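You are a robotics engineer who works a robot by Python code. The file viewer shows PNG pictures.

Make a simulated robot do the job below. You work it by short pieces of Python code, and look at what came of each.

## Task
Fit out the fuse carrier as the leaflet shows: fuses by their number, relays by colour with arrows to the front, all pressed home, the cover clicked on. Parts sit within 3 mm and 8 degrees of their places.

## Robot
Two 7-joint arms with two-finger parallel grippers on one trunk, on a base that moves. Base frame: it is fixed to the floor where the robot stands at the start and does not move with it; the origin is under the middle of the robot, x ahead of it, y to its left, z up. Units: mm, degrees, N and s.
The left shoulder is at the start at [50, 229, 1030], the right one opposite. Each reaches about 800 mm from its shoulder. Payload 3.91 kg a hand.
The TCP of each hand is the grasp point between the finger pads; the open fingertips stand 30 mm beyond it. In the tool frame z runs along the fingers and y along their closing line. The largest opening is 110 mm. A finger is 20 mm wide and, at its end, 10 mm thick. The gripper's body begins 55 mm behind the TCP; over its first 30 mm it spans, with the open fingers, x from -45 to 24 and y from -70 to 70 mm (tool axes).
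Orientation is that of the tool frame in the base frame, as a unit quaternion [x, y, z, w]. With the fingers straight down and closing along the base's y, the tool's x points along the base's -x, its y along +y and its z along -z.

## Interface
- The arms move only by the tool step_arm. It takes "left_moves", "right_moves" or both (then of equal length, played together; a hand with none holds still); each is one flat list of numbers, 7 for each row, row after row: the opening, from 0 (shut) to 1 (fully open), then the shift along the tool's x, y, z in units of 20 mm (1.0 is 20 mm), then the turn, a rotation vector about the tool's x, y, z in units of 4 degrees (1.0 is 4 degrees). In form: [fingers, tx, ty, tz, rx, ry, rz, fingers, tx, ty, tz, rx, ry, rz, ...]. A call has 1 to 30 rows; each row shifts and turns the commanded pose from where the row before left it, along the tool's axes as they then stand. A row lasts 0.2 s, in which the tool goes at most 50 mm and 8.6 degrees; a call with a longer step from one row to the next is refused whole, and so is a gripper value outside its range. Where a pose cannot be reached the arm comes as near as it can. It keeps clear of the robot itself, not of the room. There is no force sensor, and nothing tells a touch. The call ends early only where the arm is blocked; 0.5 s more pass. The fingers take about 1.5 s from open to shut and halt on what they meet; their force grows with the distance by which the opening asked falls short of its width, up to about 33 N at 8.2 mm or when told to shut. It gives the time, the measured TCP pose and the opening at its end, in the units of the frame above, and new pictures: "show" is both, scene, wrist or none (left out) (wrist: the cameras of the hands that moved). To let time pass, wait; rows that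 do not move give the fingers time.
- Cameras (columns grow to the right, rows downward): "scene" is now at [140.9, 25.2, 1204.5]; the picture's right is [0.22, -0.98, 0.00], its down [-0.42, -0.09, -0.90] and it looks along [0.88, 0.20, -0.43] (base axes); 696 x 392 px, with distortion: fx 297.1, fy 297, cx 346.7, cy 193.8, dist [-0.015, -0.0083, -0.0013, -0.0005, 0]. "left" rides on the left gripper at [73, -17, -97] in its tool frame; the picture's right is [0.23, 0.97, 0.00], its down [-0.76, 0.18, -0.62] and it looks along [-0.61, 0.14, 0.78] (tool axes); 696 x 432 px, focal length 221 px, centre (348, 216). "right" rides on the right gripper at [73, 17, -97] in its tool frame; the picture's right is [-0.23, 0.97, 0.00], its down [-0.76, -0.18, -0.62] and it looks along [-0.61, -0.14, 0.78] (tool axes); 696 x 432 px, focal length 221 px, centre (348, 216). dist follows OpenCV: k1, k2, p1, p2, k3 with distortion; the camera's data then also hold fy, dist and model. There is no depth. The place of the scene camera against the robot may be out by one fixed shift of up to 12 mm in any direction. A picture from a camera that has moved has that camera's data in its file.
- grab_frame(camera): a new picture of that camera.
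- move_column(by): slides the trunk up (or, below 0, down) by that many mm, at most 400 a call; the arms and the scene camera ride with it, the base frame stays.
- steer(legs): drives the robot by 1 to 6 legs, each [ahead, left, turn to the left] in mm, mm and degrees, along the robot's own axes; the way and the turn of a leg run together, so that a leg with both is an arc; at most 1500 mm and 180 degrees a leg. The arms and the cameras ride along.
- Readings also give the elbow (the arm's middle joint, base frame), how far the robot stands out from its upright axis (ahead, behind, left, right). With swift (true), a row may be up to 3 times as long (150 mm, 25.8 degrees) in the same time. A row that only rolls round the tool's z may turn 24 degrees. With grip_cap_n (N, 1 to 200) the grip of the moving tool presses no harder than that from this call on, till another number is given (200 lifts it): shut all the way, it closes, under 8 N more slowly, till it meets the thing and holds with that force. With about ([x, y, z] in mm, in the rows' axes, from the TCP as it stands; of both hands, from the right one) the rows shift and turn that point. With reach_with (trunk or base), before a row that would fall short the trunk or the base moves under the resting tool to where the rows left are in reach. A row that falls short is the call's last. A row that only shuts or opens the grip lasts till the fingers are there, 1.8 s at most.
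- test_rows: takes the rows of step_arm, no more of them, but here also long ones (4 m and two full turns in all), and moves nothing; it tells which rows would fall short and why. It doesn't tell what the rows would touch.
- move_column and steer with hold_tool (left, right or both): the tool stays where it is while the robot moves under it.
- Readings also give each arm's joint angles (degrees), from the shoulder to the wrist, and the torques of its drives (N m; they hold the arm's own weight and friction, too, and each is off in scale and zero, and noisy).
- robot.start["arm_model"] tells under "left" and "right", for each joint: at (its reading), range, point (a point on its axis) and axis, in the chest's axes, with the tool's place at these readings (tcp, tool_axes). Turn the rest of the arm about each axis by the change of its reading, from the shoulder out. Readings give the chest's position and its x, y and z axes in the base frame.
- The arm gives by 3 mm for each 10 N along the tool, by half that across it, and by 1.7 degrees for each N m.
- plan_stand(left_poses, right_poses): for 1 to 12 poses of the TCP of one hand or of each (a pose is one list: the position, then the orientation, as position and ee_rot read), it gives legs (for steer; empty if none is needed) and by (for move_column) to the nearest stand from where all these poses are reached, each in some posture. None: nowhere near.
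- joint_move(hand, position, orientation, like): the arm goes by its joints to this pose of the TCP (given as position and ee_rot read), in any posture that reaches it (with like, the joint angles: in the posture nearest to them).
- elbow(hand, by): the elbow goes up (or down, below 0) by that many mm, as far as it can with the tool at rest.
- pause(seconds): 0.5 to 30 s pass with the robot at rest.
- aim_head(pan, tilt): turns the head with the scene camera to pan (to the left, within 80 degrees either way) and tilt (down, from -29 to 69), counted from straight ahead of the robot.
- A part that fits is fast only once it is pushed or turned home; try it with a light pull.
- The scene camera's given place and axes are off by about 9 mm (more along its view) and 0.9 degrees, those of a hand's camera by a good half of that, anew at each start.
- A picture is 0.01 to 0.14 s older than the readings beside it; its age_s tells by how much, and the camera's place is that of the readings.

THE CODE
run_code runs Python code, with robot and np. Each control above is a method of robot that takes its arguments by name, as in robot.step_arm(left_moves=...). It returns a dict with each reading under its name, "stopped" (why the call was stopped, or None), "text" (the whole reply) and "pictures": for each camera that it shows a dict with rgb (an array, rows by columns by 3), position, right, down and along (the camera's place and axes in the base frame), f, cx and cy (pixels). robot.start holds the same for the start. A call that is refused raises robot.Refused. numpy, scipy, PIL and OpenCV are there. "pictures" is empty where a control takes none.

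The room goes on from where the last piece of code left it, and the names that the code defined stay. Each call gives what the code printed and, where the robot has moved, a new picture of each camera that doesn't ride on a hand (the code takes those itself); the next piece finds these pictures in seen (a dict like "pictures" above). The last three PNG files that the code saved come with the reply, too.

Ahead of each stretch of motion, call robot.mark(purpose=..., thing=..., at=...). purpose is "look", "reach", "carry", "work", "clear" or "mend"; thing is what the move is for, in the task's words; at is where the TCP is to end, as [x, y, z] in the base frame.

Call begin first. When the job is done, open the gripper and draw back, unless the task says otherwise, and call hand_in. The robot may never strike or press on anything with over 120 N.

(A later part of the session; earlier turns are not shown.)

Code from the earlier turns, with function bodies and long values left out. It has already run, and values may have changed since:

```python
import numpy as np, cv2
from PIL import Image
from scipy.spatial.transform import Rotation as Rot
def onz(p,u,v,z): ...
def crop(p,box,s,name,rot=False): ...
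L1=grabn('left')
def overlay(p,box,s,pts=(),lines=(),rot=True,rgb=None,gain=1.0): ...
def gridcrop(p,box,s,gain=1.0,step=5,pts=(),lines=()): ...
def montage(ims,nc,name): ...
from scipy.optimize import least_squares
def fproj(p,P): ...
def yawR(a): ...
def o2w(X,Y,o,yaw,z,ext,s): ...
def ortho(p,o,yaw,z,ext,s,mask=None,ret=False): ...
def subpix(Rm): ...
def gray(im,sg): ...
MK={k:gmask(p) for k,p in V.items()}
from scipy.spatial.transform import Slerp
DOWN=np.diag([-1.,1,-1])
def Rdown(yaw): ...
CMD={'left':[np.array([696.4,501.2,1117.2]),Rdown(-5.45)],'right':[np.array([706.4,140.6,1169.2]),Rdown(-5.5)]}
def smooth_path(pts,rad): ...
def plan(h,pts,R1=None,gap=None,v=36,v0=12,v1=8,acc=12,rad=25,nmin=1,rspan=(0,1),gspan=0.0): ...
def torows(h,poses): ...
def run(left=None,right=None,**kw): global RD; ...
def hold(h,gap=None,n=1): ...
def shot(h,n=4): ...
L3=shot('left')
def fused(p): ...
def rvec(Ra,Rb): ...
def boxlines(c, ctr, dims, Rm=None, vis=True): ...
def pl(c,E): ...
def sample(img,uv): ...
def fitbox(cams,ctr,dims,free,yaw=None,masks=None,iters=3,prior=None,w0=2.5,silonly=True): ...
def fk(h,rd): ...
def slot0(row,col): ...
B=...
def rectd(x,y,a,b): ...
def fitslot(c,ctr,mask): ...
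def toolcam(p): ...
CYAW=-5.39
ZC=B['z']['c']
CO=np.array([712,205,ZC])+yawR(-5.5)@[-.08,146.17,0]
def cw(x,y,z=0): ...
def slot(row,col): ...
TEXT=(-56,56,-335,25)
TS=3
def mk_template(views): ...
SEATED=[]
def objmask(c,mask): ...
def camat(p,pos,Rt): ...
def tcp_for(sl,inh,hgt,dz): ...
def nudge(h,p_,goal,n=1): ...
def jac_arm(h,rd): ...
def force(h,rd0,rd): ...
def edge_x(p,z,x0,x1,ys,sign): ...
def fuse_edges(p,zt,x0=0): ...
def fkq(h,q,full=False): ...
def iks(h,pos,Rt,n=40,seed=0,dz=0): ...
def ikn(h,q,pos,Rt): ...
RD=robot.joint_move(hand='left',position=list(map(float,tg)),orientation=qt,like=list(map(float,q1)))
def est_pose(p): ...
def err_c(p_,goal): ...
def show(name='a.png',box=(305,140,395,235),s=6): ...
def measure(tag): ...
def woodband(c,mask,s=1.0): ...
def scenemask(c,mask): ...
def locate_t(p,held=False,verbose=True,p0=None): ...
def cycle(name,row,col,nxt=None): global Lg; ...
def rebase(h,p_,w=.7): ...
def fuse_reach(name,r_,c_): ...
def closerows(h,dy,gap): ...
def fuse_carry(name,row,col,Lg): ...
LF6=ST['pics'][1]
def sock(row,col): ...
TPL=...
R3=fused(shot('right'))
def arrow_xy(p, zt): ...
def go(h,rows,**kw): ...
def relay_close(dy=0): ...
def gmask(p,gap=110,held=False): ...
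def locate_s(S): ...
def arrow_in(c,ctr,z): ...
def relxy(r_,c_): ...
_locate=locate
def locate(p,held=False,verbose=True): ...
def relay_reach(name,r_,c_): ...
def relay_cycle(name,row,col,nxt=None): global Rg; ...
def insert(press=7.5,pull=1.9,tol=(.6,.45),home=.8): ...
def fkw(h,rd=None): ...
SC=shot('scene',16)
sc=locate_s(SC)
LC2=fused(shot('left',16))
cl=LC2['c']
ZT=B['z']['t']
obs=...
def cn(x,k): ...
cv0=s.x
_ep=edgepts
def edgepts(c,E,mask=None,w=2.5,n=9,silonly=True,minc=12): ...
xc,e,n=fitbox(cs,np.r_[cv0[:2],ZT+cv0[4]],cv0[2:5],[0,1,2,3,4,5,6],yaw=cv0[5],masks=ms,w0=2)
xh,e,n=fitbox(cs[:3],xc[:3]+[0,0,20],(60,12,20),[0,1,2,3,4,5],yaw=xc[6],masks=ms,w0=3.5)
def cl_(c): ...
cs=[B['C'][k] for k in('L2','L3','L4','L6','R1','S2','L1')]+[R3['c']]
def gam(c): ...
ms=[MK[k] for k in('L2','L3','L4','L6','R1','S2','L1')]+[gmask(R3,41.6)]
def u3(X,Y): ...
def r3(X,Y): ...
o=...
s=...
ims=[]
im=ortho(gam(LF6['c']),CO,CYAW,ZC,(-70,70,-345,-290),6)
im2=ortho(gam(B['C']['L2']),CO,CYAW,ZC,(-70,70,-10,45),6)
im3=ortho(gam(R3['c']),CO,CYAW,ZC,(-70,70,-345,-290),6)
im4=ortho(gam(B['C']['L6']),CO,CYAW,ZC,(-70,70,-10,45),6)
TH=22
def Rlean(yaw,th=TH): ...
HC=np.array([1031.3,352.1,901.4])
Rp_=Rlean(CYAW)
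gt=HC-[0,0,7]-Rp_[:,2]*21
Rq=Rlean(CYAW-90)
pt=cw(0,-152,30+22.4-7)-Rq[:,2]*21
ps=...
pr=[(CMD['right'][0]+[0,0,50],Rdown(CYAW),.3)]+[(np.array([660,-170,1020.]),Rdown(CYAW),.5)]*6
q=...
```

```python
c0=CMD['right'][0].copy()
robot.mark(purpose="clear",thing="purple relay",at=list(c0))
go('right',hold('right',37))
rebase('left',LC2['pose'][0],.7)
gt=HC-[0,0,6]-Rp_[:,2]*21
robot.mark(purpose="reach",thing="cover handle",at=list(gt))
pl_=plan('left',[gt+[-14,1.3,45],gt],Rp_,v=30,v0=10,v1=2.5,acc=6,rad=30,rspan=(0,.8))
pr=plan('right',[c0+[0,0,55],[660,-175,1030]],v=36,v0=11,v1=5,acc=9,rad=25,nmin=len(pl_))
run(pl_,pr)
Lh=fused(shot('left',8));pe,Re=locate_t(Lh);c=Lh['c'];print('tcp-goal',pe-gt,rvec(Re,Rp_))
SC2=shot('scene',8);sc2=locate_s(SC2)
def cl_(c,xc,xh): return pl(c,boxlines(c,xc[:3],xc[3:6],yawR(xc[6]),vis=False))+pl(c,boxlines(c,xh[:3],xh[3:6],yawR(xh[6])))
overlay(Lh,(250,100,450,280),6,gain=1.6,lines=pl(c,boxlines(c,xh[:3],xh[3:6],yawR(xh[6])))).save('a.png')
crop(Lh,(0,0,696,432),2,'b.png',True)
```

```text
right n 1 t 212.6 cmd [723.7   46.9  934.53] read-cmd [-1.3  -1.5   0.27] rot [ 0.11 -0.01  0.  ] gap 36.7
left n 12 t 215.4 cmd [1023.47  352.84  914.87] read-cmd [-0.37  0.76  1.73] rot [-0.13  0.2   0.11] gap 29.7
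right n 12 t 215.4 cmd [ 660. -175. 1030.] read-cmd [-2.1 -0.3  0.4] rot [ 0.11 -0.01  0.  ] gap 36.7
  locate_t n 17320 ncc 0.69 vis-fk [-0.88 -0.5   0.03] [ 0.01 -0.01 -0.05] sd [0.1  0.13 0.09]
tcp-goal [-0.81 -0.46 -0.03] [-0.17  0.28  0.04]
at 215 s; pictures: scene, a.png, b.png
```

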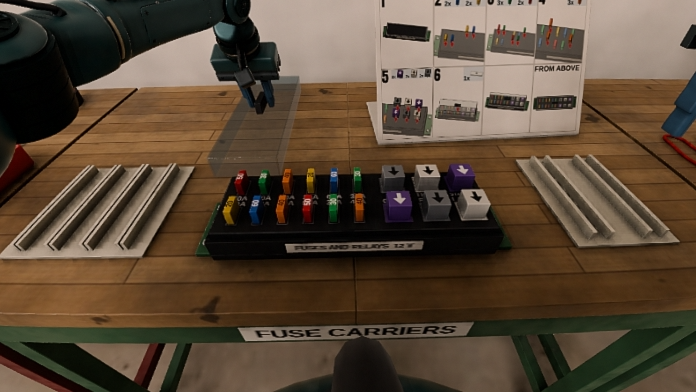

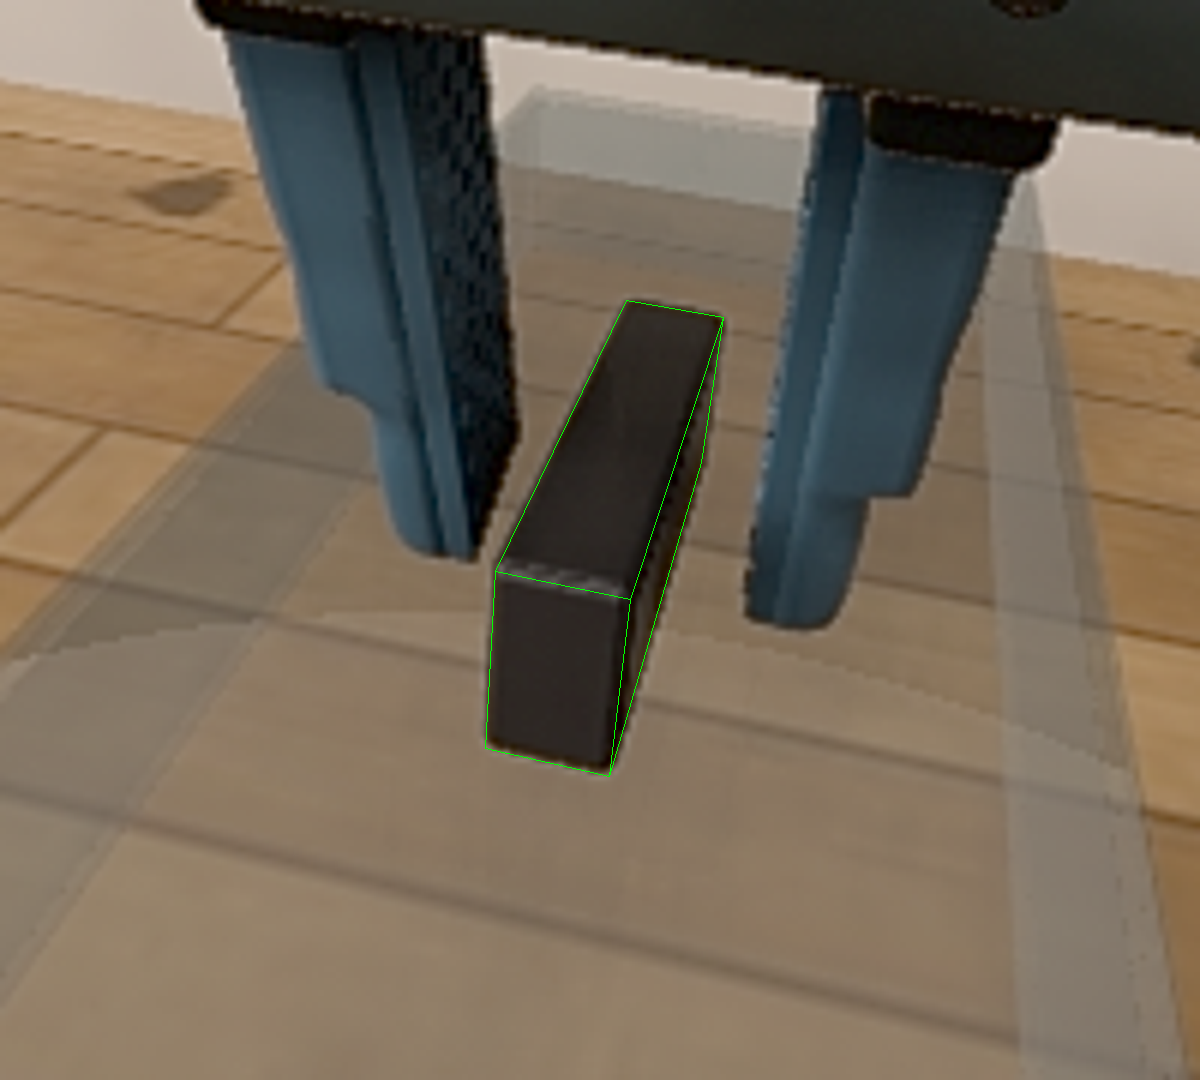

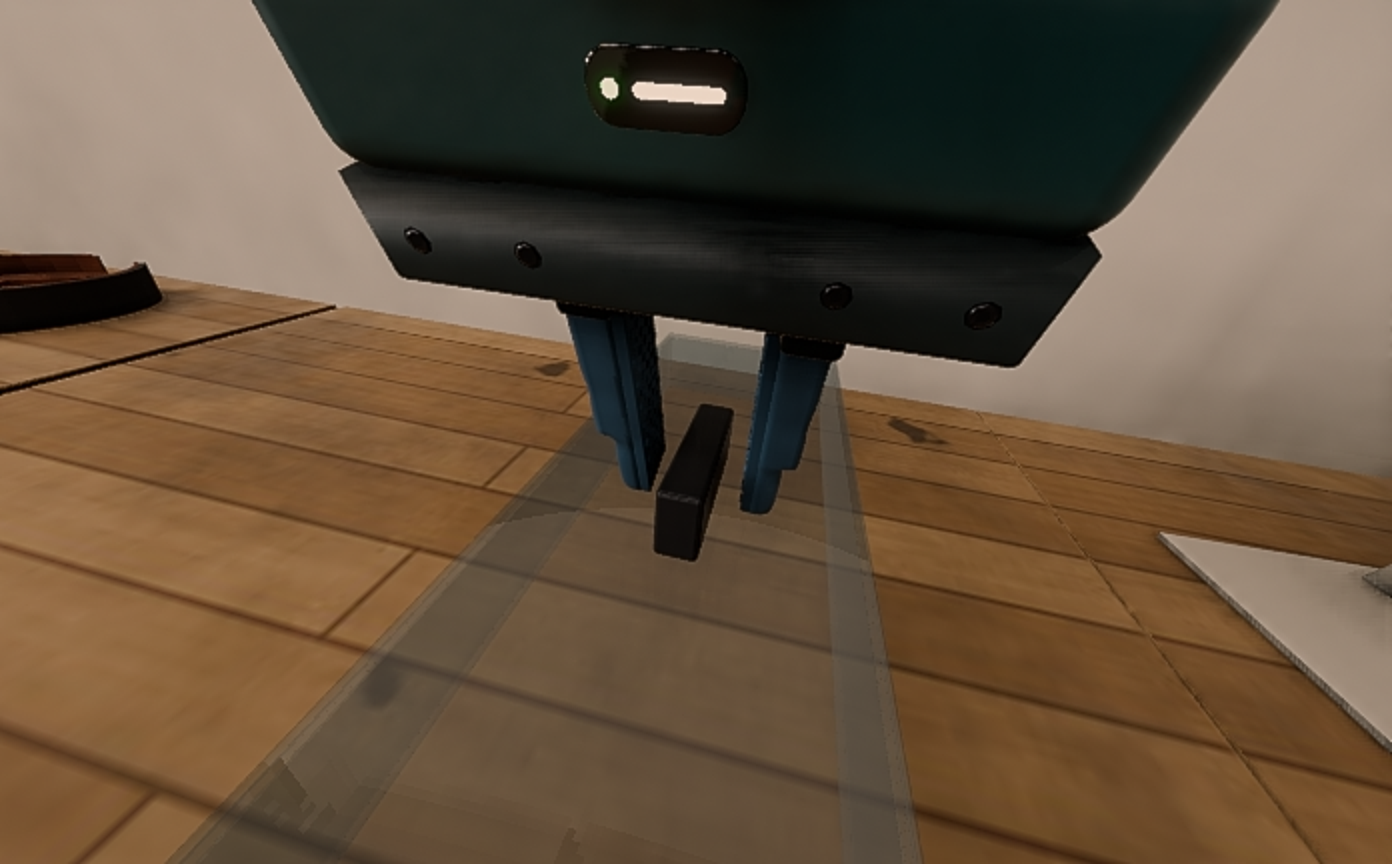

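```python
L=[]
for ctr,d_ in SEATED: L+=pl(sc2,boxlines(sc2,ctr+[0,0,d_[2]],d_,yawR(CYAW)))
montage([overlay(SC2,(210,155,500,235),5,gain=1.4,rot=False,lines=L),overlay(SC2,(210,155,500,235),5,gain=1.4,rot=False)],1,'a.png');print(len(SEATED))
go('left',hold('left',0))
Lk=fused(shot('left',8));pk,Rk=locate_t(Lk);c=Lk['c'];print(pk-pe,rvec(Rk,Re))
mk=gmask(Lk,Lk['gap'])
xh2,e,n=fitbox([Lh['c'],sc2,cl,sc],xh[:3],xh[3:6],[0,1,2,3,4,5,6],yaw=xh[6],masks=[None,np.zeros_like(MK['S2']),gmask(LC2,29.7),None]);print('handle',xh2,e,n)
xc2,e,n=fitbox([Lh['c'],cl,sc,B['C']['L1'],B['C']['L2'],B['C']['R1']],[1031.5,352.1,879],(362,118,42),[0,1,3,4,6],yaw=CYAW,masks=[gmask(Lh,29.7),gmask(LC2,29.7),None,MK['L1'],MK['L2'],MK['R1']]);print('cover before',xc2,e,n)
xc3,e,n=fitbox([c],xc2[:3],xc2[3:6],[1,6],yaw=xc2[6],masks=[mk]);print('cover gripped',xc3,e,n)
overlay(Lk,(200,0,620,290),3,gain=1.4,lines=cl_(c,xc2,xh2)[-7:]+[fproj(c,np.array([xc2[:3]+yawR(xc2[6])@[a,s_*xc2[4]/2,-d*42] for a in(-110,181)])) for s_ in(1,-1) for d in(0,1)]).save('b.png')
```

```text
18
left n 1 t 216.2 cmd [1023.47  352.84  914.87] read-cmd [-0.27  0.76  1.73] rot [-0.13  0.2   0.11] gap 13.6
  locate_t n 17399 ncc 0.7 vis-fk [-0.66  0.59  0.07] [-0.01 -0.01  0.03] sd [0.1  0.12 0.09]
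[0.03 0.03 0.03] [-0.   -0.   -0.03]
handle [1030.95  351.89  902.26   58.62   13.13   22.47   -5.63] 0.0617268384107731 96
cover before [1028.73  352.25  879.    358.58  117.54   42.     -5.52] 0.31558799997108966 282
cover gripped [1028.73  352.1   879.    358.58  117.54   42.     -5.55] 0.12388205542020525 28
at 216 s; pictures: scene, a.png, b.png
```

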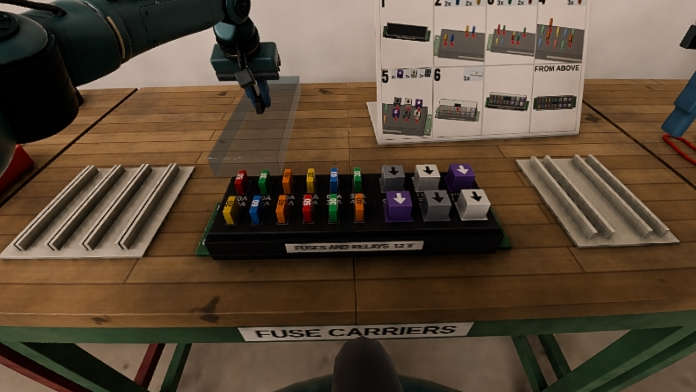

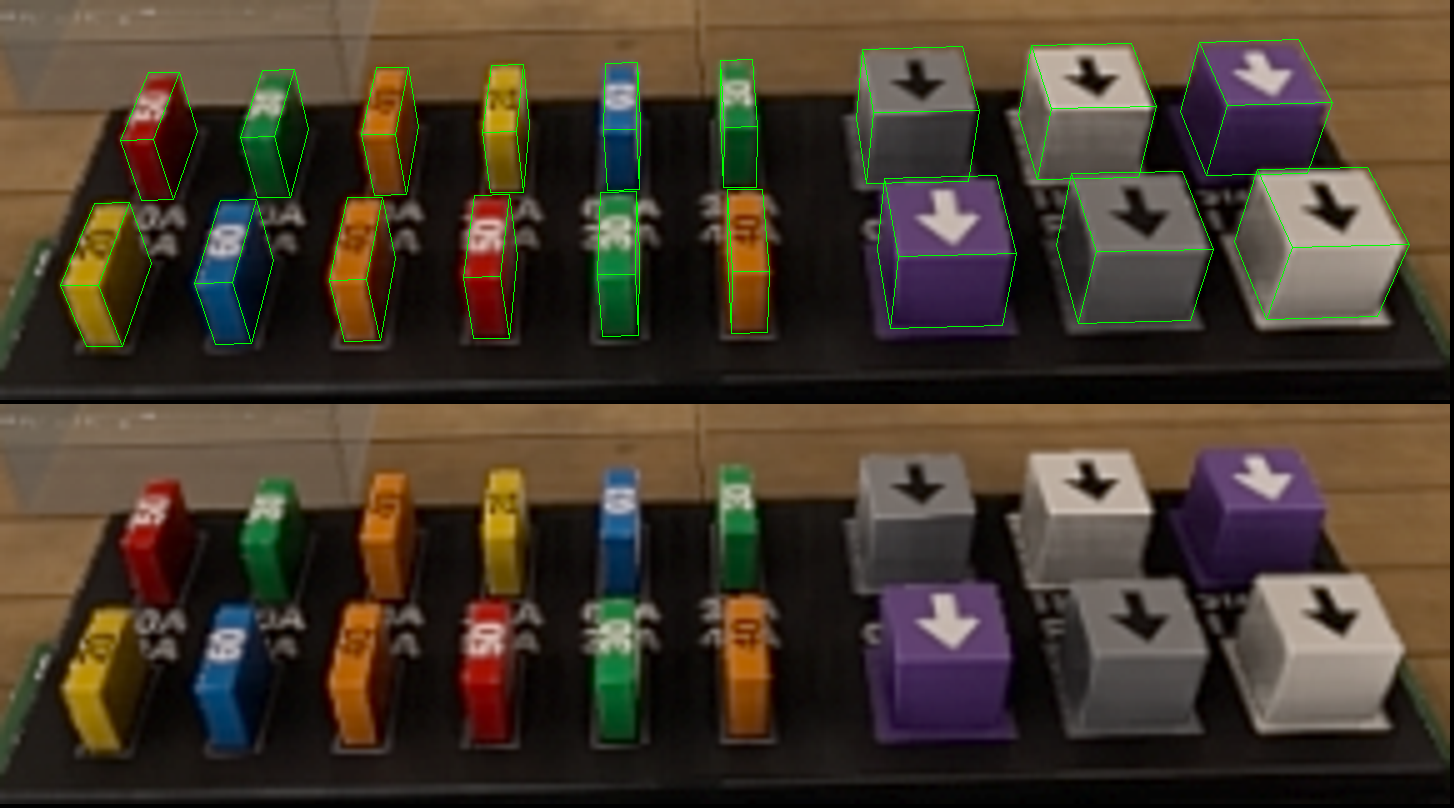

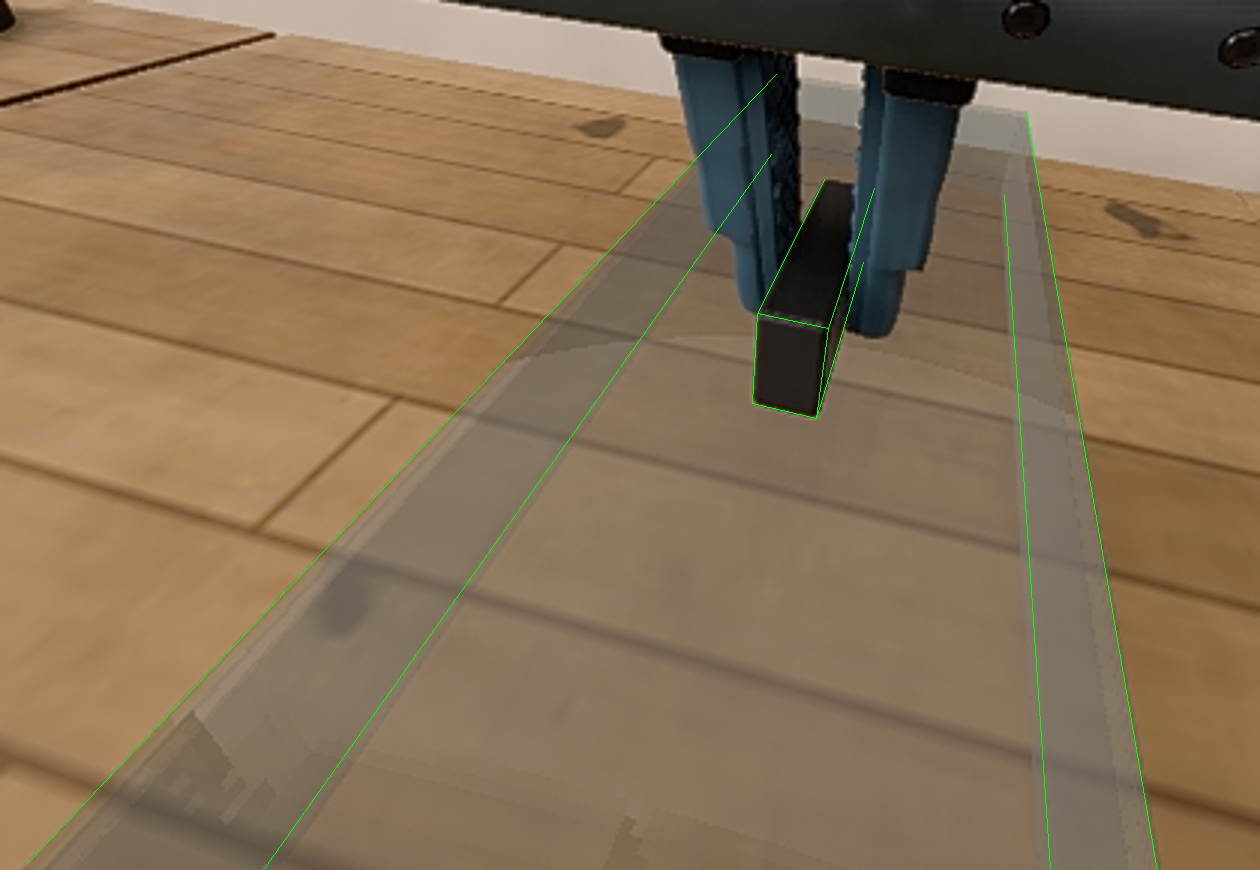

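```python
CDIM=(363.,118.,42.2)
CIN=(Rk.T@(np.array([1031.0,352.05,879.3])-pk),Rk.T@yawR(-5.52))   # cover (top centre) in the tool frame
CSEAT=cw(0,-152.9,-11.5+42.2);CR=yawR(CYAW-90)
def hand_for(top,Rc,cin=None):
    cin=CIN if cin is None else cin;Rh=Rc@cin[1].T;return top-Rh@cin[0],Rh
ps_,Rs_=hand_for(CSEAT,CR);print(ps_)
rebase('left',pk,.7)
Rcmd=Rs_@(Rk.T@CMD['left'][1])
p0=CMD['left'][0].copy();end=ps_+[0,0,11.5+12]
P=smooth_path([p0,p0+[0,0,38],p0+[-35,3,103],[775,345,1014],[end[0],end[1],1008],end],[20,30,70,14])
s=np.r_[0,np.cumsum(np.linalg.norm(np.diff(P,axis=0),axis=1))];print(s[-1])
w=np.array([7,15,23,30,34,34,34,32,28,24,21,19,18,18,18,18,18,18,17,15,13,11,9,6,3.]);S_=np.cumsum(w)/w.sum()*s[-1]
rw=np.array([0]*6+[1,2.5,4.5,6,7,7.6,7.8,7.8,7.8,7.8,7.6,7,6,4.5,2.5,1,0,0,0]);RF=np.cumsum(rw)/rw.sum();print(90*rw.max()/rw.sum())
slp=Slerp([0,1],Rot.from_matrix([CMD['left'][1],Rcmd]))
poses=[(np.array([np.interp(a,s,P[:,k]) for k in range(3)]),slp(min(b,1)).as_matrix(),0.) for a,b in zip(S_,RF)]
for q,Rm,_ in poses:
    top=q+Rm@CIN[0];Rc=Rm@CIN[1];pts=np.array([top+Rc@[a*181.5,b*59,-42.2] for a in np.linspace(-1,1,25) for b in(-1,1)])
    dl=np.hypot(np.maximum(900-pts[:,0],0),np.maximum(pts[:,1]-145,0)).min()
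    print(q.round(),'yaw',round(np.degrees(np.arctan2(Rc[1,0],Rc[0,0]))),'bottom',pts[:,2].min().round(),'xmin',pts[:,0].min().round(),'leaflet gap',dl.round())
print(robot.test_rows(left_moves=torows('left',poses))['text'])
```

```text
[711.9  206.59 958.21]
478.50607862966257
7.941176470588235
[1023.  353.  922.] yaw -6 bottom 843.0 xmin 845.0 leaflet gap 131.0
[1023.  353.  937.] yaw -6 bottom 858.0 xmin 845.0 leaflet gap 131.0
[1019.  353.  959.] yaw -6 bottom 880.0 xmin 841.0 leaflet gap 132.0
[1005.  354.  986.] yaw -6 bottom 907.0 xmin 828.0 leaflet gap 133.0
[ 984.  355. 1011.] yaw -6 bottom 932.0 xmin 806.0 leaflet gap 133.0
[ 952.  354. 1017.] yaw -6 bottom 938.0 xmin 774.0 leaflet gap 132.0
[ 918.  352. 1017.] yaw -7 bottom 938.0 xmin 740.0 leaflet gap 127.0
[ 886.  351. 1016.] yaw -9 bottom 937.0 xmin 706.0 leaflet gap 118.0
[ 859.  349. 1016.] yaw -14 bottom 937.0 xmin 677.0 leaflet gap 103.0
[ 835.  348. 1015.] yaw -20 bottom 936.0 xmin 652.0 leaflet gap 83.0
[ 815.  343. 1015.] yaw -27 bottom 936.0 xmin 634.0 leaflet gap 60.0
[ 797.  337. 1014.] yaw -35 bottom 935.0 xmin 622.0 leaflet gap 36.0
[ 782.  327. 1013.] yaw -43 bottom 935.0 xmin 615.0 leaflet gap 21.0
[ 769.  316. 1013.] yaw -50 bottom 934.0 xmin 614.0 leaflet gap 55.0
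[ 757.  302. 1012.] yaw -58 bottom 933.0 xmin 617.0 leaflet gap 26.0
[ 748.  286. 1011.] yaw -66 bottom 933.0 xmin 626.0 leaflet gap 20.0
[ 741.  270. 1011.] yaw -74 bottom 932.0 xmin 637.0 leaflet gap 49.0
[ 733.  254. 1010.] yaw -81 bottom 931.0 xmin 649.0 leaflet gap 78.0
[ 727.  239. 1009.] yaw -87 bottom 931.0 xmin 660.0 leaflet gap 105.0
[ 720.  225. 1009.] yaw -92 bottom 930.0 xmin 656.0 leaflet gap 123.0
[ 715.  214. 1007.] yaw -94 bottom 929.0 xmin 642.0 leaflet gap 130.0
[712. 207. 999.] yaw -95 bottom 921.0 xmin 636.0 leaflet gap 133.0
[712. 207. 991.] yaw -95 bottom 912.0 xmin 636.0 leaflet gap 133.0
[712. 207. 985.] yaw -95 bottom 906.0 xmin 636.0 leaflet gap 133.0
[712. 207. 982.] yaw -95 bottom 903.0 xmin 636.0 leaflet gap 133.0
every row is in reach
at 216 s; pictures: scene
```

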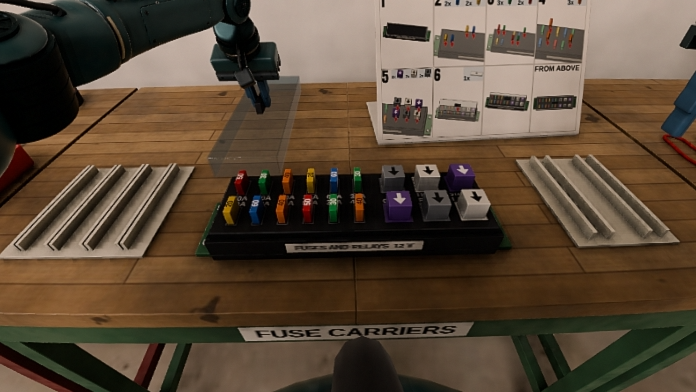

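```python
P=smooth_path([p0,p0+[0,0,38],p0+[-42,3,110],[700,362,1024],[end[0],end[1],1018],end],[20,30,75,16])
s=np.r_[0,np.cumsum(np.linalg.norm(np.diff(P,axis=0),axis=1))];print(s[-1])
w=np.array([7,15,23,30,34,35,35,34,31,27,24,21,20,19,19,19,19,19,19,17,15,13,12,10,6,3.]);S_=np.cumsum(w)/w.sum()*s[-1]
rw=np.array([0]*6+[1,2.5,4.5,6,7,7.6,7.8,7.8,7.8,7.8,7.6,7,6,4.5,2.5,1,0,0,0,0]);RF=np.cumsum(rw)/rw.sum()
poses=[(np.array([np.interp(a,s,P[:,k]) for k in range(3)]),slp(min(b,1)).as_matrix(),0.) for a,b in zip(S_,RF)]
mn=999
for q,Rm,_ in poses:
    top=q+Rm@CIN[0];Rc=Rm@CIN[1];pts=np.array([top+Rc@[a*181.5,b*59,-42.2] for a in np.linspace(-1,1,25) for b in np.linspace(-1,1,7)])
    dl=np.hypot(np.maximum(900-pts[:,0],0),np.maximum(pts[:,1]-145,0)).min();mn=min(mn,dl)
    print(q.round(),'yaw',round(np.degrees(np.arctan2(Rc[1,0],Rc[0,0]))),'bottom',pts[:,2].min().round(),'xmin',pts[:,0].min().round(),'leaflet gap',dl.round())
t=robot.test_rows(left_moves=torows('left',poses))['text'];print(t)
assert mn>45 and 'every row' in t
robot.mark(purpose="carry",thing="cover",at=list(ps_))
go('left',poses)
Lp=fused(shot('left',8));Sp=shot('scene',12)
crop(Lp,(0,0,696,432),2,'a.png',True);overlay(Sp,(180,110,530,270),4,gain=1.5,rot=False).save('b.png')
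```

```text
551.0149458794514
[1023.  353.  922.] yaw -6 bottom 843.0 xmin 845.0 leaflet gap 131.0
[1023.  353.  938.] yaw -6 bottom 859.0 xmin 845.0 leaflet gap 131.0
[1017.  353.  961.] yaw -6 bottom 882.0 xmin 840.0 leaflet gap 132.0
[1002.  354.  989.] yaw -6 bottom 910.0 xmin 824.0 leaflet gap 133.0
[ 980.  355. 1016.] yaw -6 bottom 938.0 xmin 803.0 leaflet gap 134.0
[ 945.  356. 1025.] yaw -6 bottom 946.0 xmin 768.0 leaflet gap 135.0
[ 909.  357. 1025.] yaw -7 bottom 946.0 xmin 730.0 leaflet gap 133.0
[ 873.  358. 1025.] yaw -9 bottom 946.0 xmin 693.0 leaflet gap 125.0
[ 841.  359. 1024.] yaw -14 bottom 946.0 xmin 659.0 leaflet gap 112.0
[ 812.  359. 1024.] yaw -20 bottom 946.0 xmin 630.0 leaflet gap 95.0
[ 787.  360. 1024.] yaw -27 bottom 945.0 xmin 607.0 leaflet gap 77.0
[ 765.  360. 1024.] yaw -35 bottom 945.0 xmin 590.0 leaflet gap 60.0
[ 745.  357. 1024.] yaw -43 bottom 945.0 xmin 578.0 leaflet gap 68.0
[ 727.  348. 1024.] yaw -50 bottom 945.0 xmin 572.0 leaflet gap 77.0
[ 714.  334. 1023.] yaw -58 bottom 944.0 xmin 573.0 leaflet gap 68.0
[ 707.  315. 1022.] yaw -66 bottom 943.0 xmin 584.0 leaflet gap 65.0
[ 705.  295. 1021.] yaw -74 bottom 943.0 xmin 602.0 leaflet gap 85.0
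[ 707.  275. 1021.] yaw -81 bottom 942.0 xmin 623.0 leaflet gap 105.0
[ 708.  256. 1020.] yaw -87 bottom 941.0 xmin 642.0 leaflet gap 123.0
[ 710.  238. 1019.] yaw -92 bottom 940.0 xmin 645.0 leaflet gap 134.0
[ 711.  222. 1019.] yaw -94 bottom 940.0 xmin 638.0 leaflet gap 135.0
[ 712.  210. 1013.] yaw -95 bottom 935.0 xmin 636.0 leaflet gap 134.0
[ 712.  207. 1002.] yaw -95 bottom 923.0 xmin 636.0 leaflet gap 133.0
[712. 207. 991.] yaw -95 bottom 912.0 xmin 636.0 leaflet gap 133.0
[712. 207. 985.] yaw -95 bottom 906.0 xmin 636.0 leaflet gap 133.0
[712. 207. 982.] yaw -95 bottom 903.0 xmin 636.0 leaflet gap 133.0
every row is in reach
left n 26 t 221.9 cmd [711.9  206.59 981.71] read-cmd [0.1  0.11 0.59] rot [ 0.2  -0.27  0.11] gap 13.5
at 222 s; pictures: scene, a.png, b.png
```

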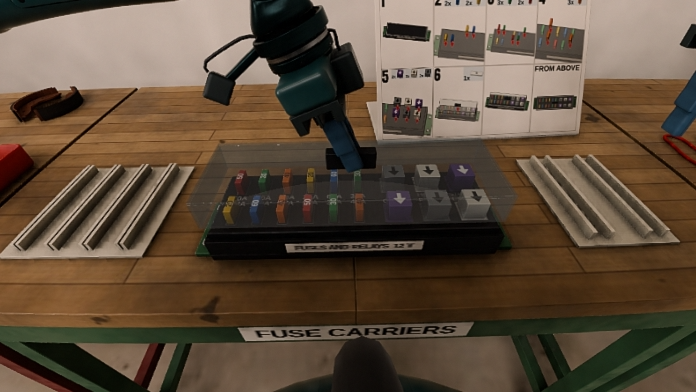

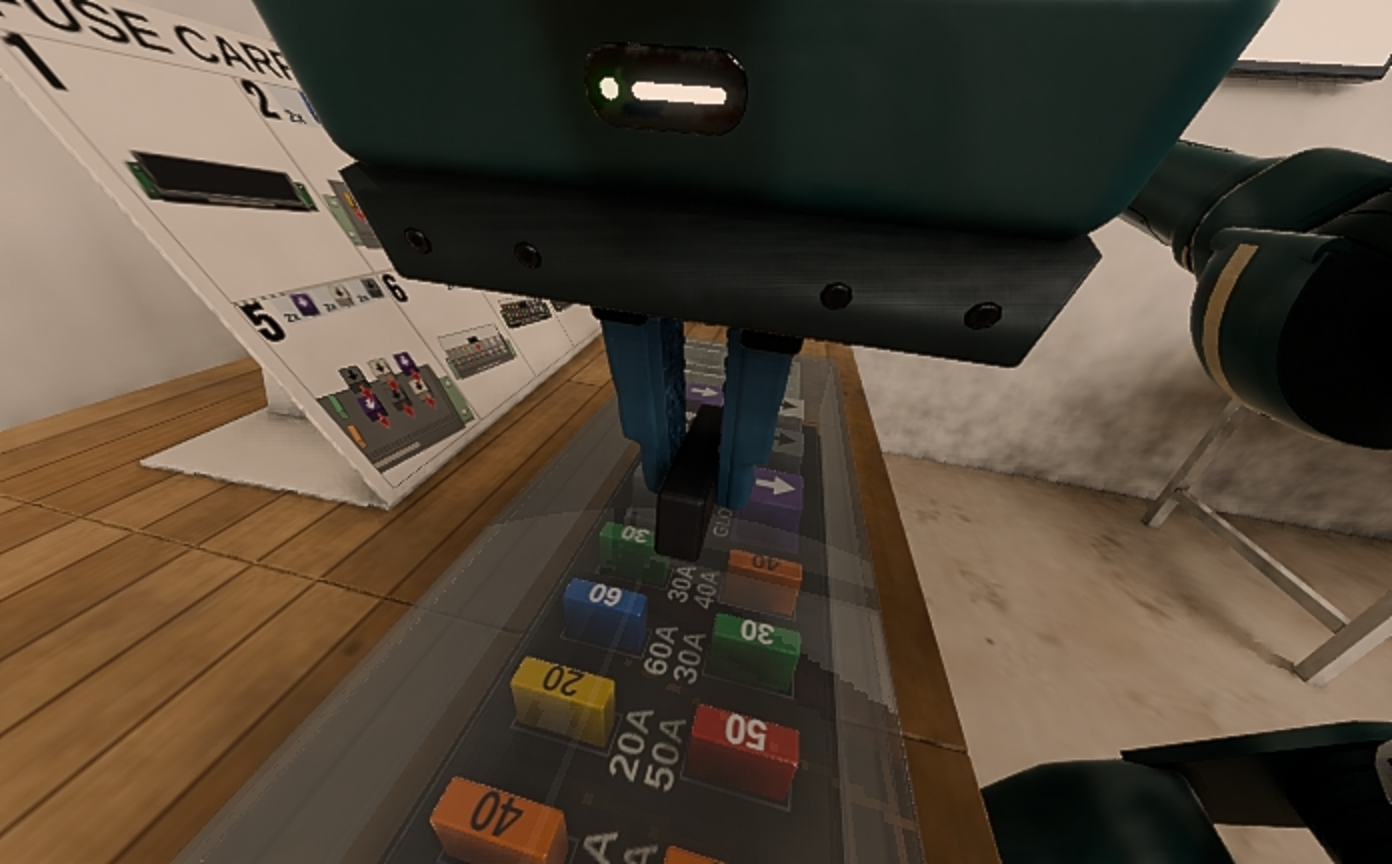

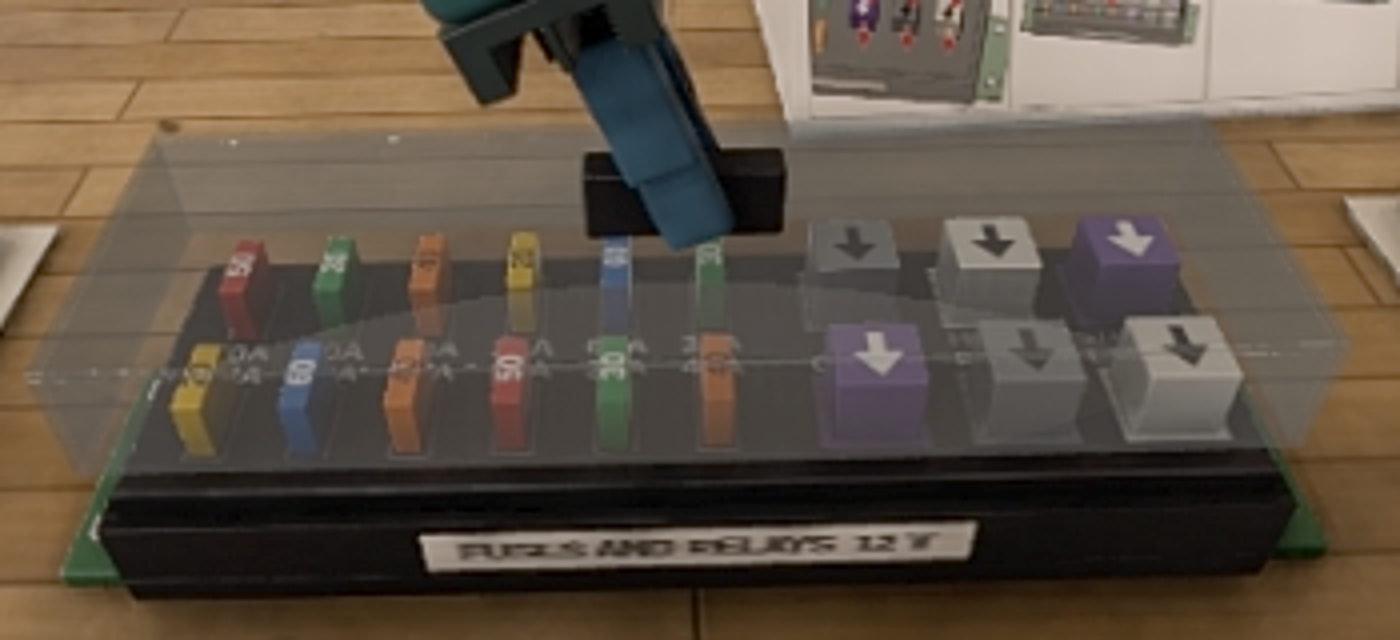

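```python
CHELD=((-45,35),(-9,9),(0,55))
def fitcover(cams,masks,top,Rc,free=(0,1,2,3,4,5),dims=CDIM,extra=()):
    x=np.r_[np.zeros(6),dims];free=list(free)+list(extra)
    def parts(x):
        Rm=Rot.from_rotvec(yawR(CYAW)@np.radians(x[3:6])).as_matrix()@Rc;t=top+yawR(CYAW)@x[:3]
        return [(t,x[6:9],Rm),(t+Rm@[0,0,22.8],np.array([58.8,13.2,22.6]),Rm)]
    for it in range(3):
        obs=[]
        for c,m in zip(cams,masks):
            for j,(t,d_,Rm) in enumerate(parts(x)):
                E=boxlines(c,t,d_,Rm);E2=[]
                for a,b_,sil,k1,k2 in E:
                    if ((np.array([a,b_])-c['position'])@c['along']>10).all(): E2.append((a,b_,sil,k1,k2))
                obs+=[(c,j,o) for o in _ep(c,E2,m,2.5 if it==0 else 1.5,40,True,7)]
        def res(y):
            z=x.copy();z[free]=y;Pp=parts(z);o=[]
            for c,j,(a,b_,f,u,nr) in obs:
                t,d_,Rm=Pp[j];cn=lambda k:t+Rm@[k[0]*d_[0]/2,k[1]*d_[1]/2,-d_[2]*k[2]]
                o.append((fproj(c,cn(a)*(1-f)+cn(b_)*f)[0]-u)@nr)
            return np.r_[o,(y-np.r_[np.zeros(6),dims][free])*.1]
        s=least_squares(res,x[free],loss='soft_l1',f_scale=.3);x[free]=s.x
    return x,parts(x),np.median(np.abs(s.fun)),len(obs)
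a=_locate(Lp,CHELD);b=locate_t(Lp,CHELD);print(a[0],b[0],fkw('left')[0]);_locate(Lp,CHELD,False)
ph,Rh=Lp['pose'];top=ph+Rh@CIN[0];Rc=Rh@CIN[1]
print('predicted: to seat',err_c(top,CSEAT),'rot',yawR(CYAW).T@rvec(Rc,CR))
scp=locate_s(Sp)
for k in[('F',1),('F',3),('B',2)]:
    s_=sock(*k);print(k,err_c(onz(scp,*arrow_in(scp,s_,ZC+25),ZC+25),s_))
msk=np.ones(Sp['rgb'].shape[:2],np.uint8);cv2.fillConvexPoly(msk,np.array([[315,125],[350,125],[368,168],[345,176]]),0)
for cams,ms_ in(([scp],[msk]),([scp,Lp['c']],[msk,gmask(Lp,13.5)])):
    x,Pp,e,n=fitcover(cams,ms_,CSEAT+[0,0,23.5],CR);print(x,e,n)
    x,Pp,e,n=fitcover(cams,ms_,CSEAT+[0,0,23.5],CR,extra=(6,7,8));print(x,e,n)
L=sum([pl(scp,boxlines(scp,*q)) for q in Pp],[])
overlay(Sp,(180,120,530,270),4,gain=1.5,rot=False,lines=L+pl(scp,boxlines(scp,cw(0,-153,-11.3),(122.3,365.8,.01),yawR(CYAW)))).save('b.png')
montage([overlay(q,(280,130,420,250),5,gain=1.8) for q in(Lk,Lp)],2,'a.png')
```

```text
few matches 0
  locate_t n 11857 ncc 0.5 vis-fk [ 1.06  2.12 -0.28] [ 0.06 -0.02 -0.04] sd [0.13 0.13 0.13]
[712.86 206.55 981.41] [713.92 208.68 981.13] [712.86 206.55 981.41]
few matches 0
predicted: to seat [ 2.1   2.25 22.93] rot [-0.03 -0.44  0.07]
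('F', 1) [-0.15  0.43 25.  ]
('F', 3) [ 0.01  0.52 25.  ]
('B', 2) [ 0.08  0.43 25.  ]
[  2.66   2.52  -2.23  -0.07  -0.37  -0.04 363.   118.    42.2 ] 0.20293898012196868 163
[ -0.19   2.6    0.18  -0.05   0.06  -0.   358.59 118.27  41.38] 0.1418545283953909 164
[  1.94   2.02  -1.63   0.17  -0.33   0.23 363.   118.    42.2 ] 0.285764241904664 193
[  1.49   2.41  -0.73   0.03   0.39   0.08 360.28 118.92  42.07] 0.18354756810005549 210
at 222 s; pictures: b.png, a.png
```

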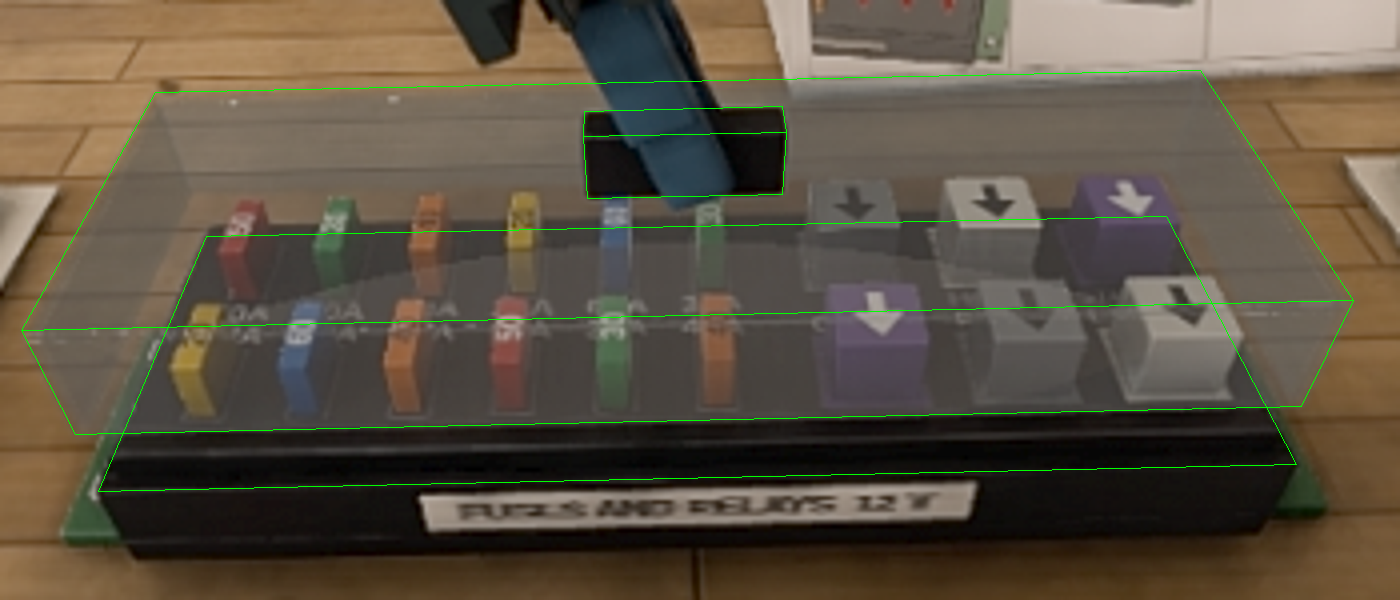

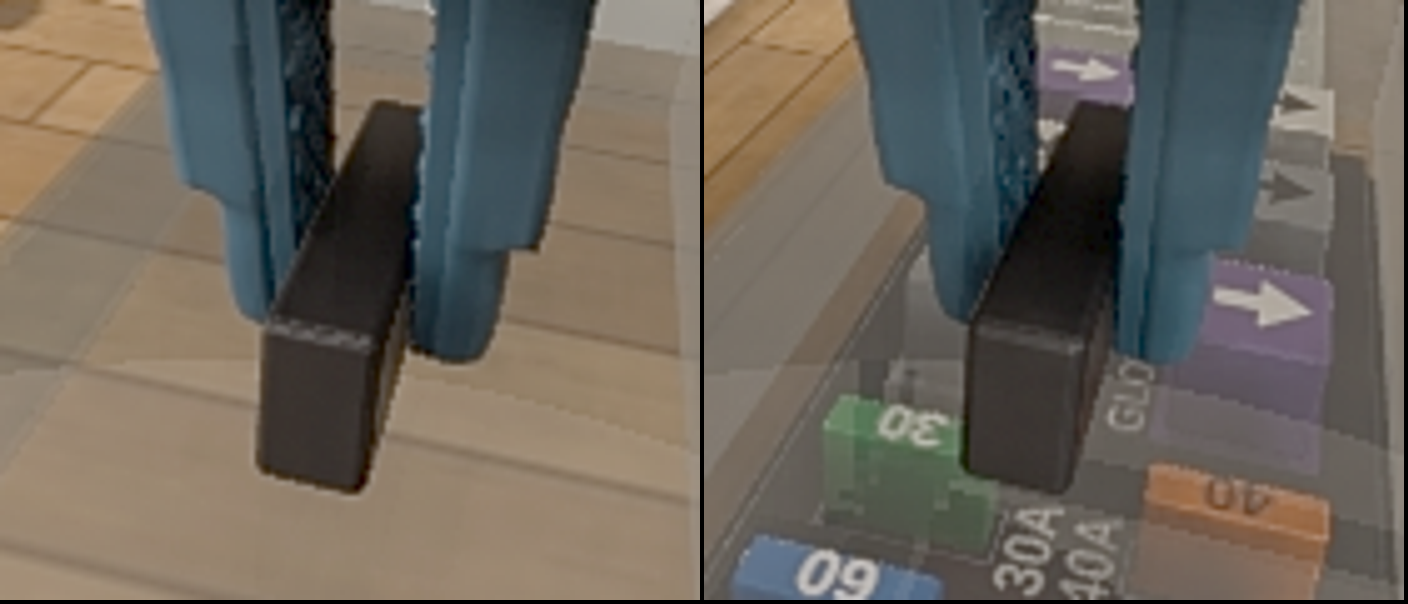

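```python
def locate_lab(p,verbose=True):
    p0,R0=fkw('left',p['rd']);x=np.zeros(6);pose=lambda x:(p0+x[:3],Rot.from_rotvec(np.radians(x[3:])).as_matrix()@R0)
    Tb=cv2.GaussianBlur(TPL,(0,0),1.6)
    for it in range(3):
        c=camat(p,*pose(x));im,m,uv=ortho(c,CO,CYAW,ZC,TEXT,TS,gmask(p,13.5,((-45,35),(-8,8),(5,50))),True);g=gray(im,1.8);sr=14 if it==0 else 4;P=[];U=[]
        for kx,ky in[(sx*5.3,-32.*c_) for c_ in(2,3,4,5) for sx in(1,-1)]:
            X=int(round((TEXT[3]-ky)*TS));Y=int(round((TEXT[1]-kx)*TS));a=11*TS;b=5*TS
            if m[Y-b:Y+b+1,X-a:X+a+1].mean()<.97: continue
            q=subpix(cv2.matchTemplate(g[Y-b-sr:Y+b+sr+1,X-a-sr:X+a+sr+1],Tb[Y-b:Y+b+1,X-a:X+a+1],cv2.TM_CCOEFF_NORMED))
            if q is None or q[2]<.6: continue
            P.append(o2w(X,Y,CO,CYAW,ZC,TEXT,TS));U.append(fproj(c,o2w(X+q[0]-sr,Y+q[1]-sr,CO,CYAW,ZC,TEXT,TS))[0])
        if len(P)<2: print('few',len(P));break
        P=np.array(P);U=np.array(U)
        s=least_squares(lambda x:np.r_[(fproj(camat(p,*pose(x)),P)-U).ravel()/.2,x[:3]/1.5,x[3:]/.06],x,loss='soft_l1',f_scale=1.5);x=s.x
    if verbose: print('  labels',len(P),'rms',np.sqrt(np.mean(s.fun[:-6]**2)).round(2)*.2,'vis-fk',x)
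    p['pose']=pose(x);p['c']=camat(p,*pose(x));return pose(x)
def cover_state(p):
    ph,Rh=locate_lab(p);top=ph+Rh@CIN[0];Rc=Rh@CIN[1]
    print('  cover to seat',err_c(top,CSEAT),'rot',yawR(CYAW).T@rvec(Rc,CR),'act-cmd',ph-CMD['left'][0]);return ph,Rh,top,Rc
ph,Rh,top,Rc=cover_state(Lp)
for ex in((),(6,7,8)):
    x,Pp,e,n=fitcover([scp,Lp['c']],[msk,gmask(Lp,13.5)],CSEAT+[0,0,23.5],CR,extra=ex);print(x,e,n)
c=Lp['c'];L=[]
for ctr,d_ in SEATED:
    if (ctr-c['position'])@c['along']>40: L+=pl(c,boxlines(c,ctr+[0,0,d_[2]],d_,yawR(CYAW)))
L+=[fproj(c,np.array([top+Rc@[a,s_*59,-d*42.2] for a in(-100,181)])) for s_ in(1,-1) for d in(0,1)]
overlay(Lp,(200,0,620,290),3,gain=1.6,lines=L).save('a.png')
```

```text
labels 4 rms 0.07600000000000001 vis-fk [ 1.17  2.49 -0.33  0.01 -0.   -0.01]
  cover to seat [ 2.17  2.59 22.89] rot [-0.08 -0.43  0.11] act-cmd [ 2.12  2.46 -0.63]
[  2.     2.11  -1.68   0.13  -0.3    0.18 363.   118.    42.2 ] 0.25185658830075575 192
[  1.61   2.48  -0.91  -0.01   0.32   0.06 360.59 118.79  42.08] 0.18380108530498773 211
at 222 s; pictures: a.png
```

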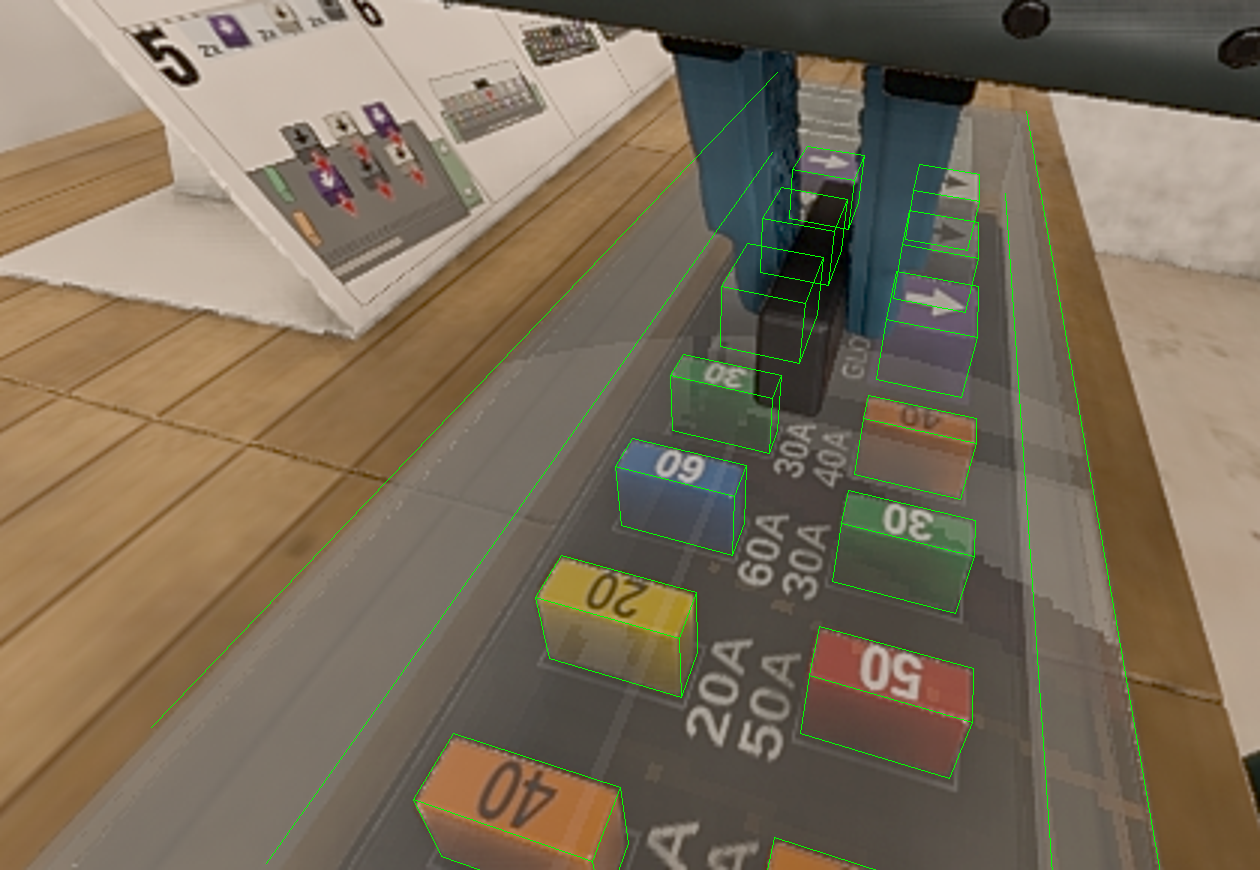

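```python
top_est=top+yawR(CYAW)@[-.15,-.3,0]
dR=Rot.from_rotvec(yawR(CYAW)@np.radians([.03,.38,-.11])).as_matrix()
def move_cover(dtop,dR=np.eye(3),top=None):
    p,Rm=CMD['left'];t=p+Rm@CIN[0];R2=dR@Rm;return t+dtop-R2@CIN[0],R2
q,R2=move_cover(CSEAT+[0,0,13.5]-top_est,dR)
go('left',plan('left',[q],R2,v=5,v0=5,v1=2.5,acc=3))
Lq=fused(shot('left',8));ph,Rh,top,Rc=cover_state(Lq);Sq=shot('scene',12);scq=locate_s(Sq)
msk=np.ones(Sp['rgb'].shape[:2],np.uint8);cv2.fillConvexPoly(msk,np.array([[315,130],[352,130],[370,176],[345,184]]),0)
x,Pp,e,n=fitcover([scq,Lq['c']],[msk,gmask(Lq,13.5)],CSEAT+[0,0,13],CR,dims=(361,118.5,42.1));print(x,e,n)
overlay(Sq,(180,120,530,270),4,gain=1.6,rot=False).save('b.png');Lfree=RD
```

```text
left n 3 t 222.7 cmd [709.93 204.46 972.33] read-cmd [ 0.67 -1.06  0.27] rot [0.08 0.08 0.08] gap 13.5
  labels 4 rms 0.072 vis-fk [ 1.7   2.45  0.18  0.   -0.    0.  ]
  cover to seat [ 0.48  0.85 13.7 ] rot [-0.02  0.14 -0.03] act-cmd [ 2.63  2.94 -0.42]
[  0.03   0.79   0.35   0.01   0.61   0.07 361.   118.5   42.1 ] 0.16967595802175267 206
at 223 s; pictures: scene, b.png
```

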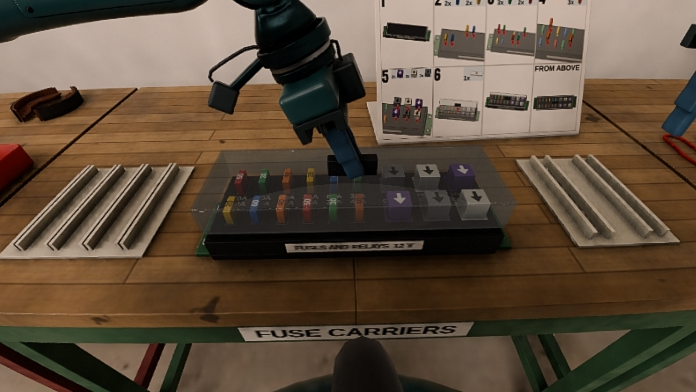

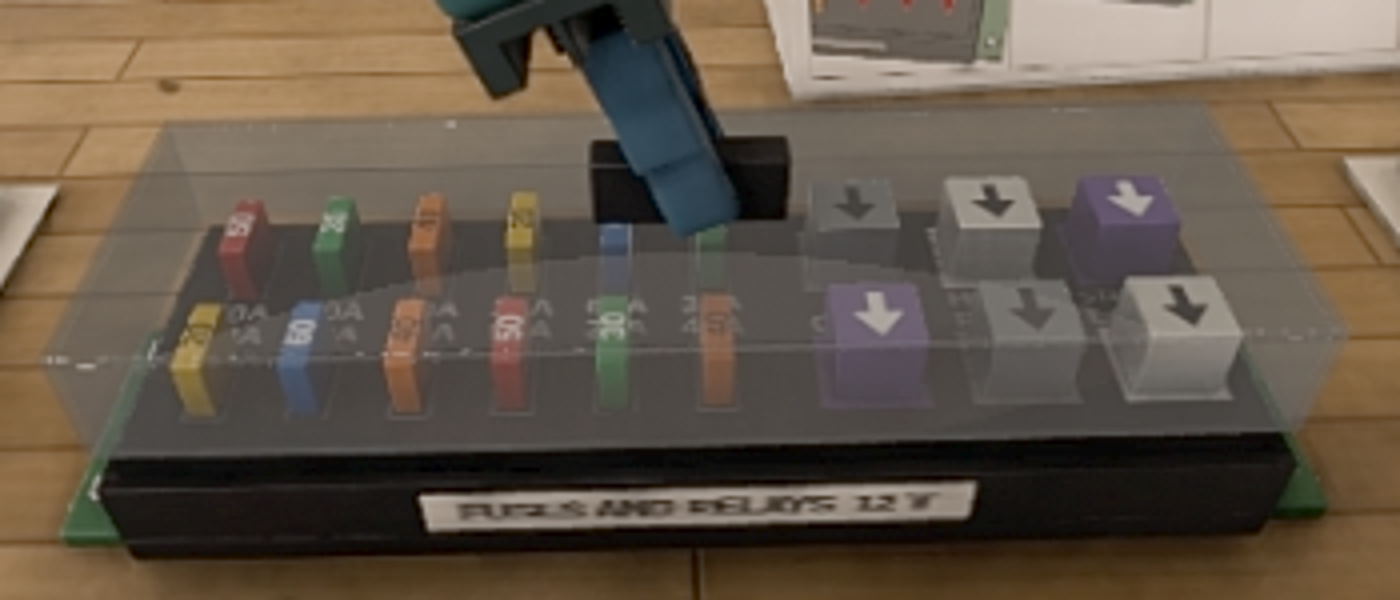

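```python
robot.mark(purpose="work",thing="cover pressed on until it clicks",at=list(ps_))
q,R2=move_cover(yawR(CYAW)@[-.25,-.55,-11.7])
go('left',plan('left',[q],R2,v=4.5,v0=3.5,v1=3,acc=2))
Lq=fused(shot('left',8));ph,Rh,top,Rc=cover_state(Lq);Sq=shot('scene',12);scq=locate_s(Sq);print('F',force('left',Lfree,RD))
msk=np.ones(Sp['rgb'].shape[:2],np.uint8);cv2.fillConvexPoly(msk,np.array([[315,135],[352,135],[371,184],[345,192]]),0)
x,Pp,e,n=fitcover([scq,Lq['c']],[msk,gmask(Lq,13.5)],CSEAT+[0,0,top[2]-CSEAT[2]],CR,dims=(361,118.5,42.1));print(x,e,n)
overlay(Sq,(180,120,530,270),4,gain=1.6,rot=False).save('b.png')
```

```text
left n 4 t 223.8 cmd [709.63 203.93 960.63] read-cmd [0.57 0.17 2.57] rot [ 0.23 -0.25  0.14] gap 13.5
  labels 4 rms 0.07800000000000001 vis-fk [ 1.43  2.78 -1.05  0.01 -0.   -0.01]
  cover to seat [-0.07  0.13  2.99] rot [-0.13 -0.09  0.06] act-cmd [2.16 2.88 0.55]
F [-0.75  0.65 -0.9 ]
[ -0.53  -0.06  -0.42   0.1    0.57   0.08 361.   118.5   42.1 ] 0.14986954815048079 207
at 224 s; pictures: scene, b.png
```

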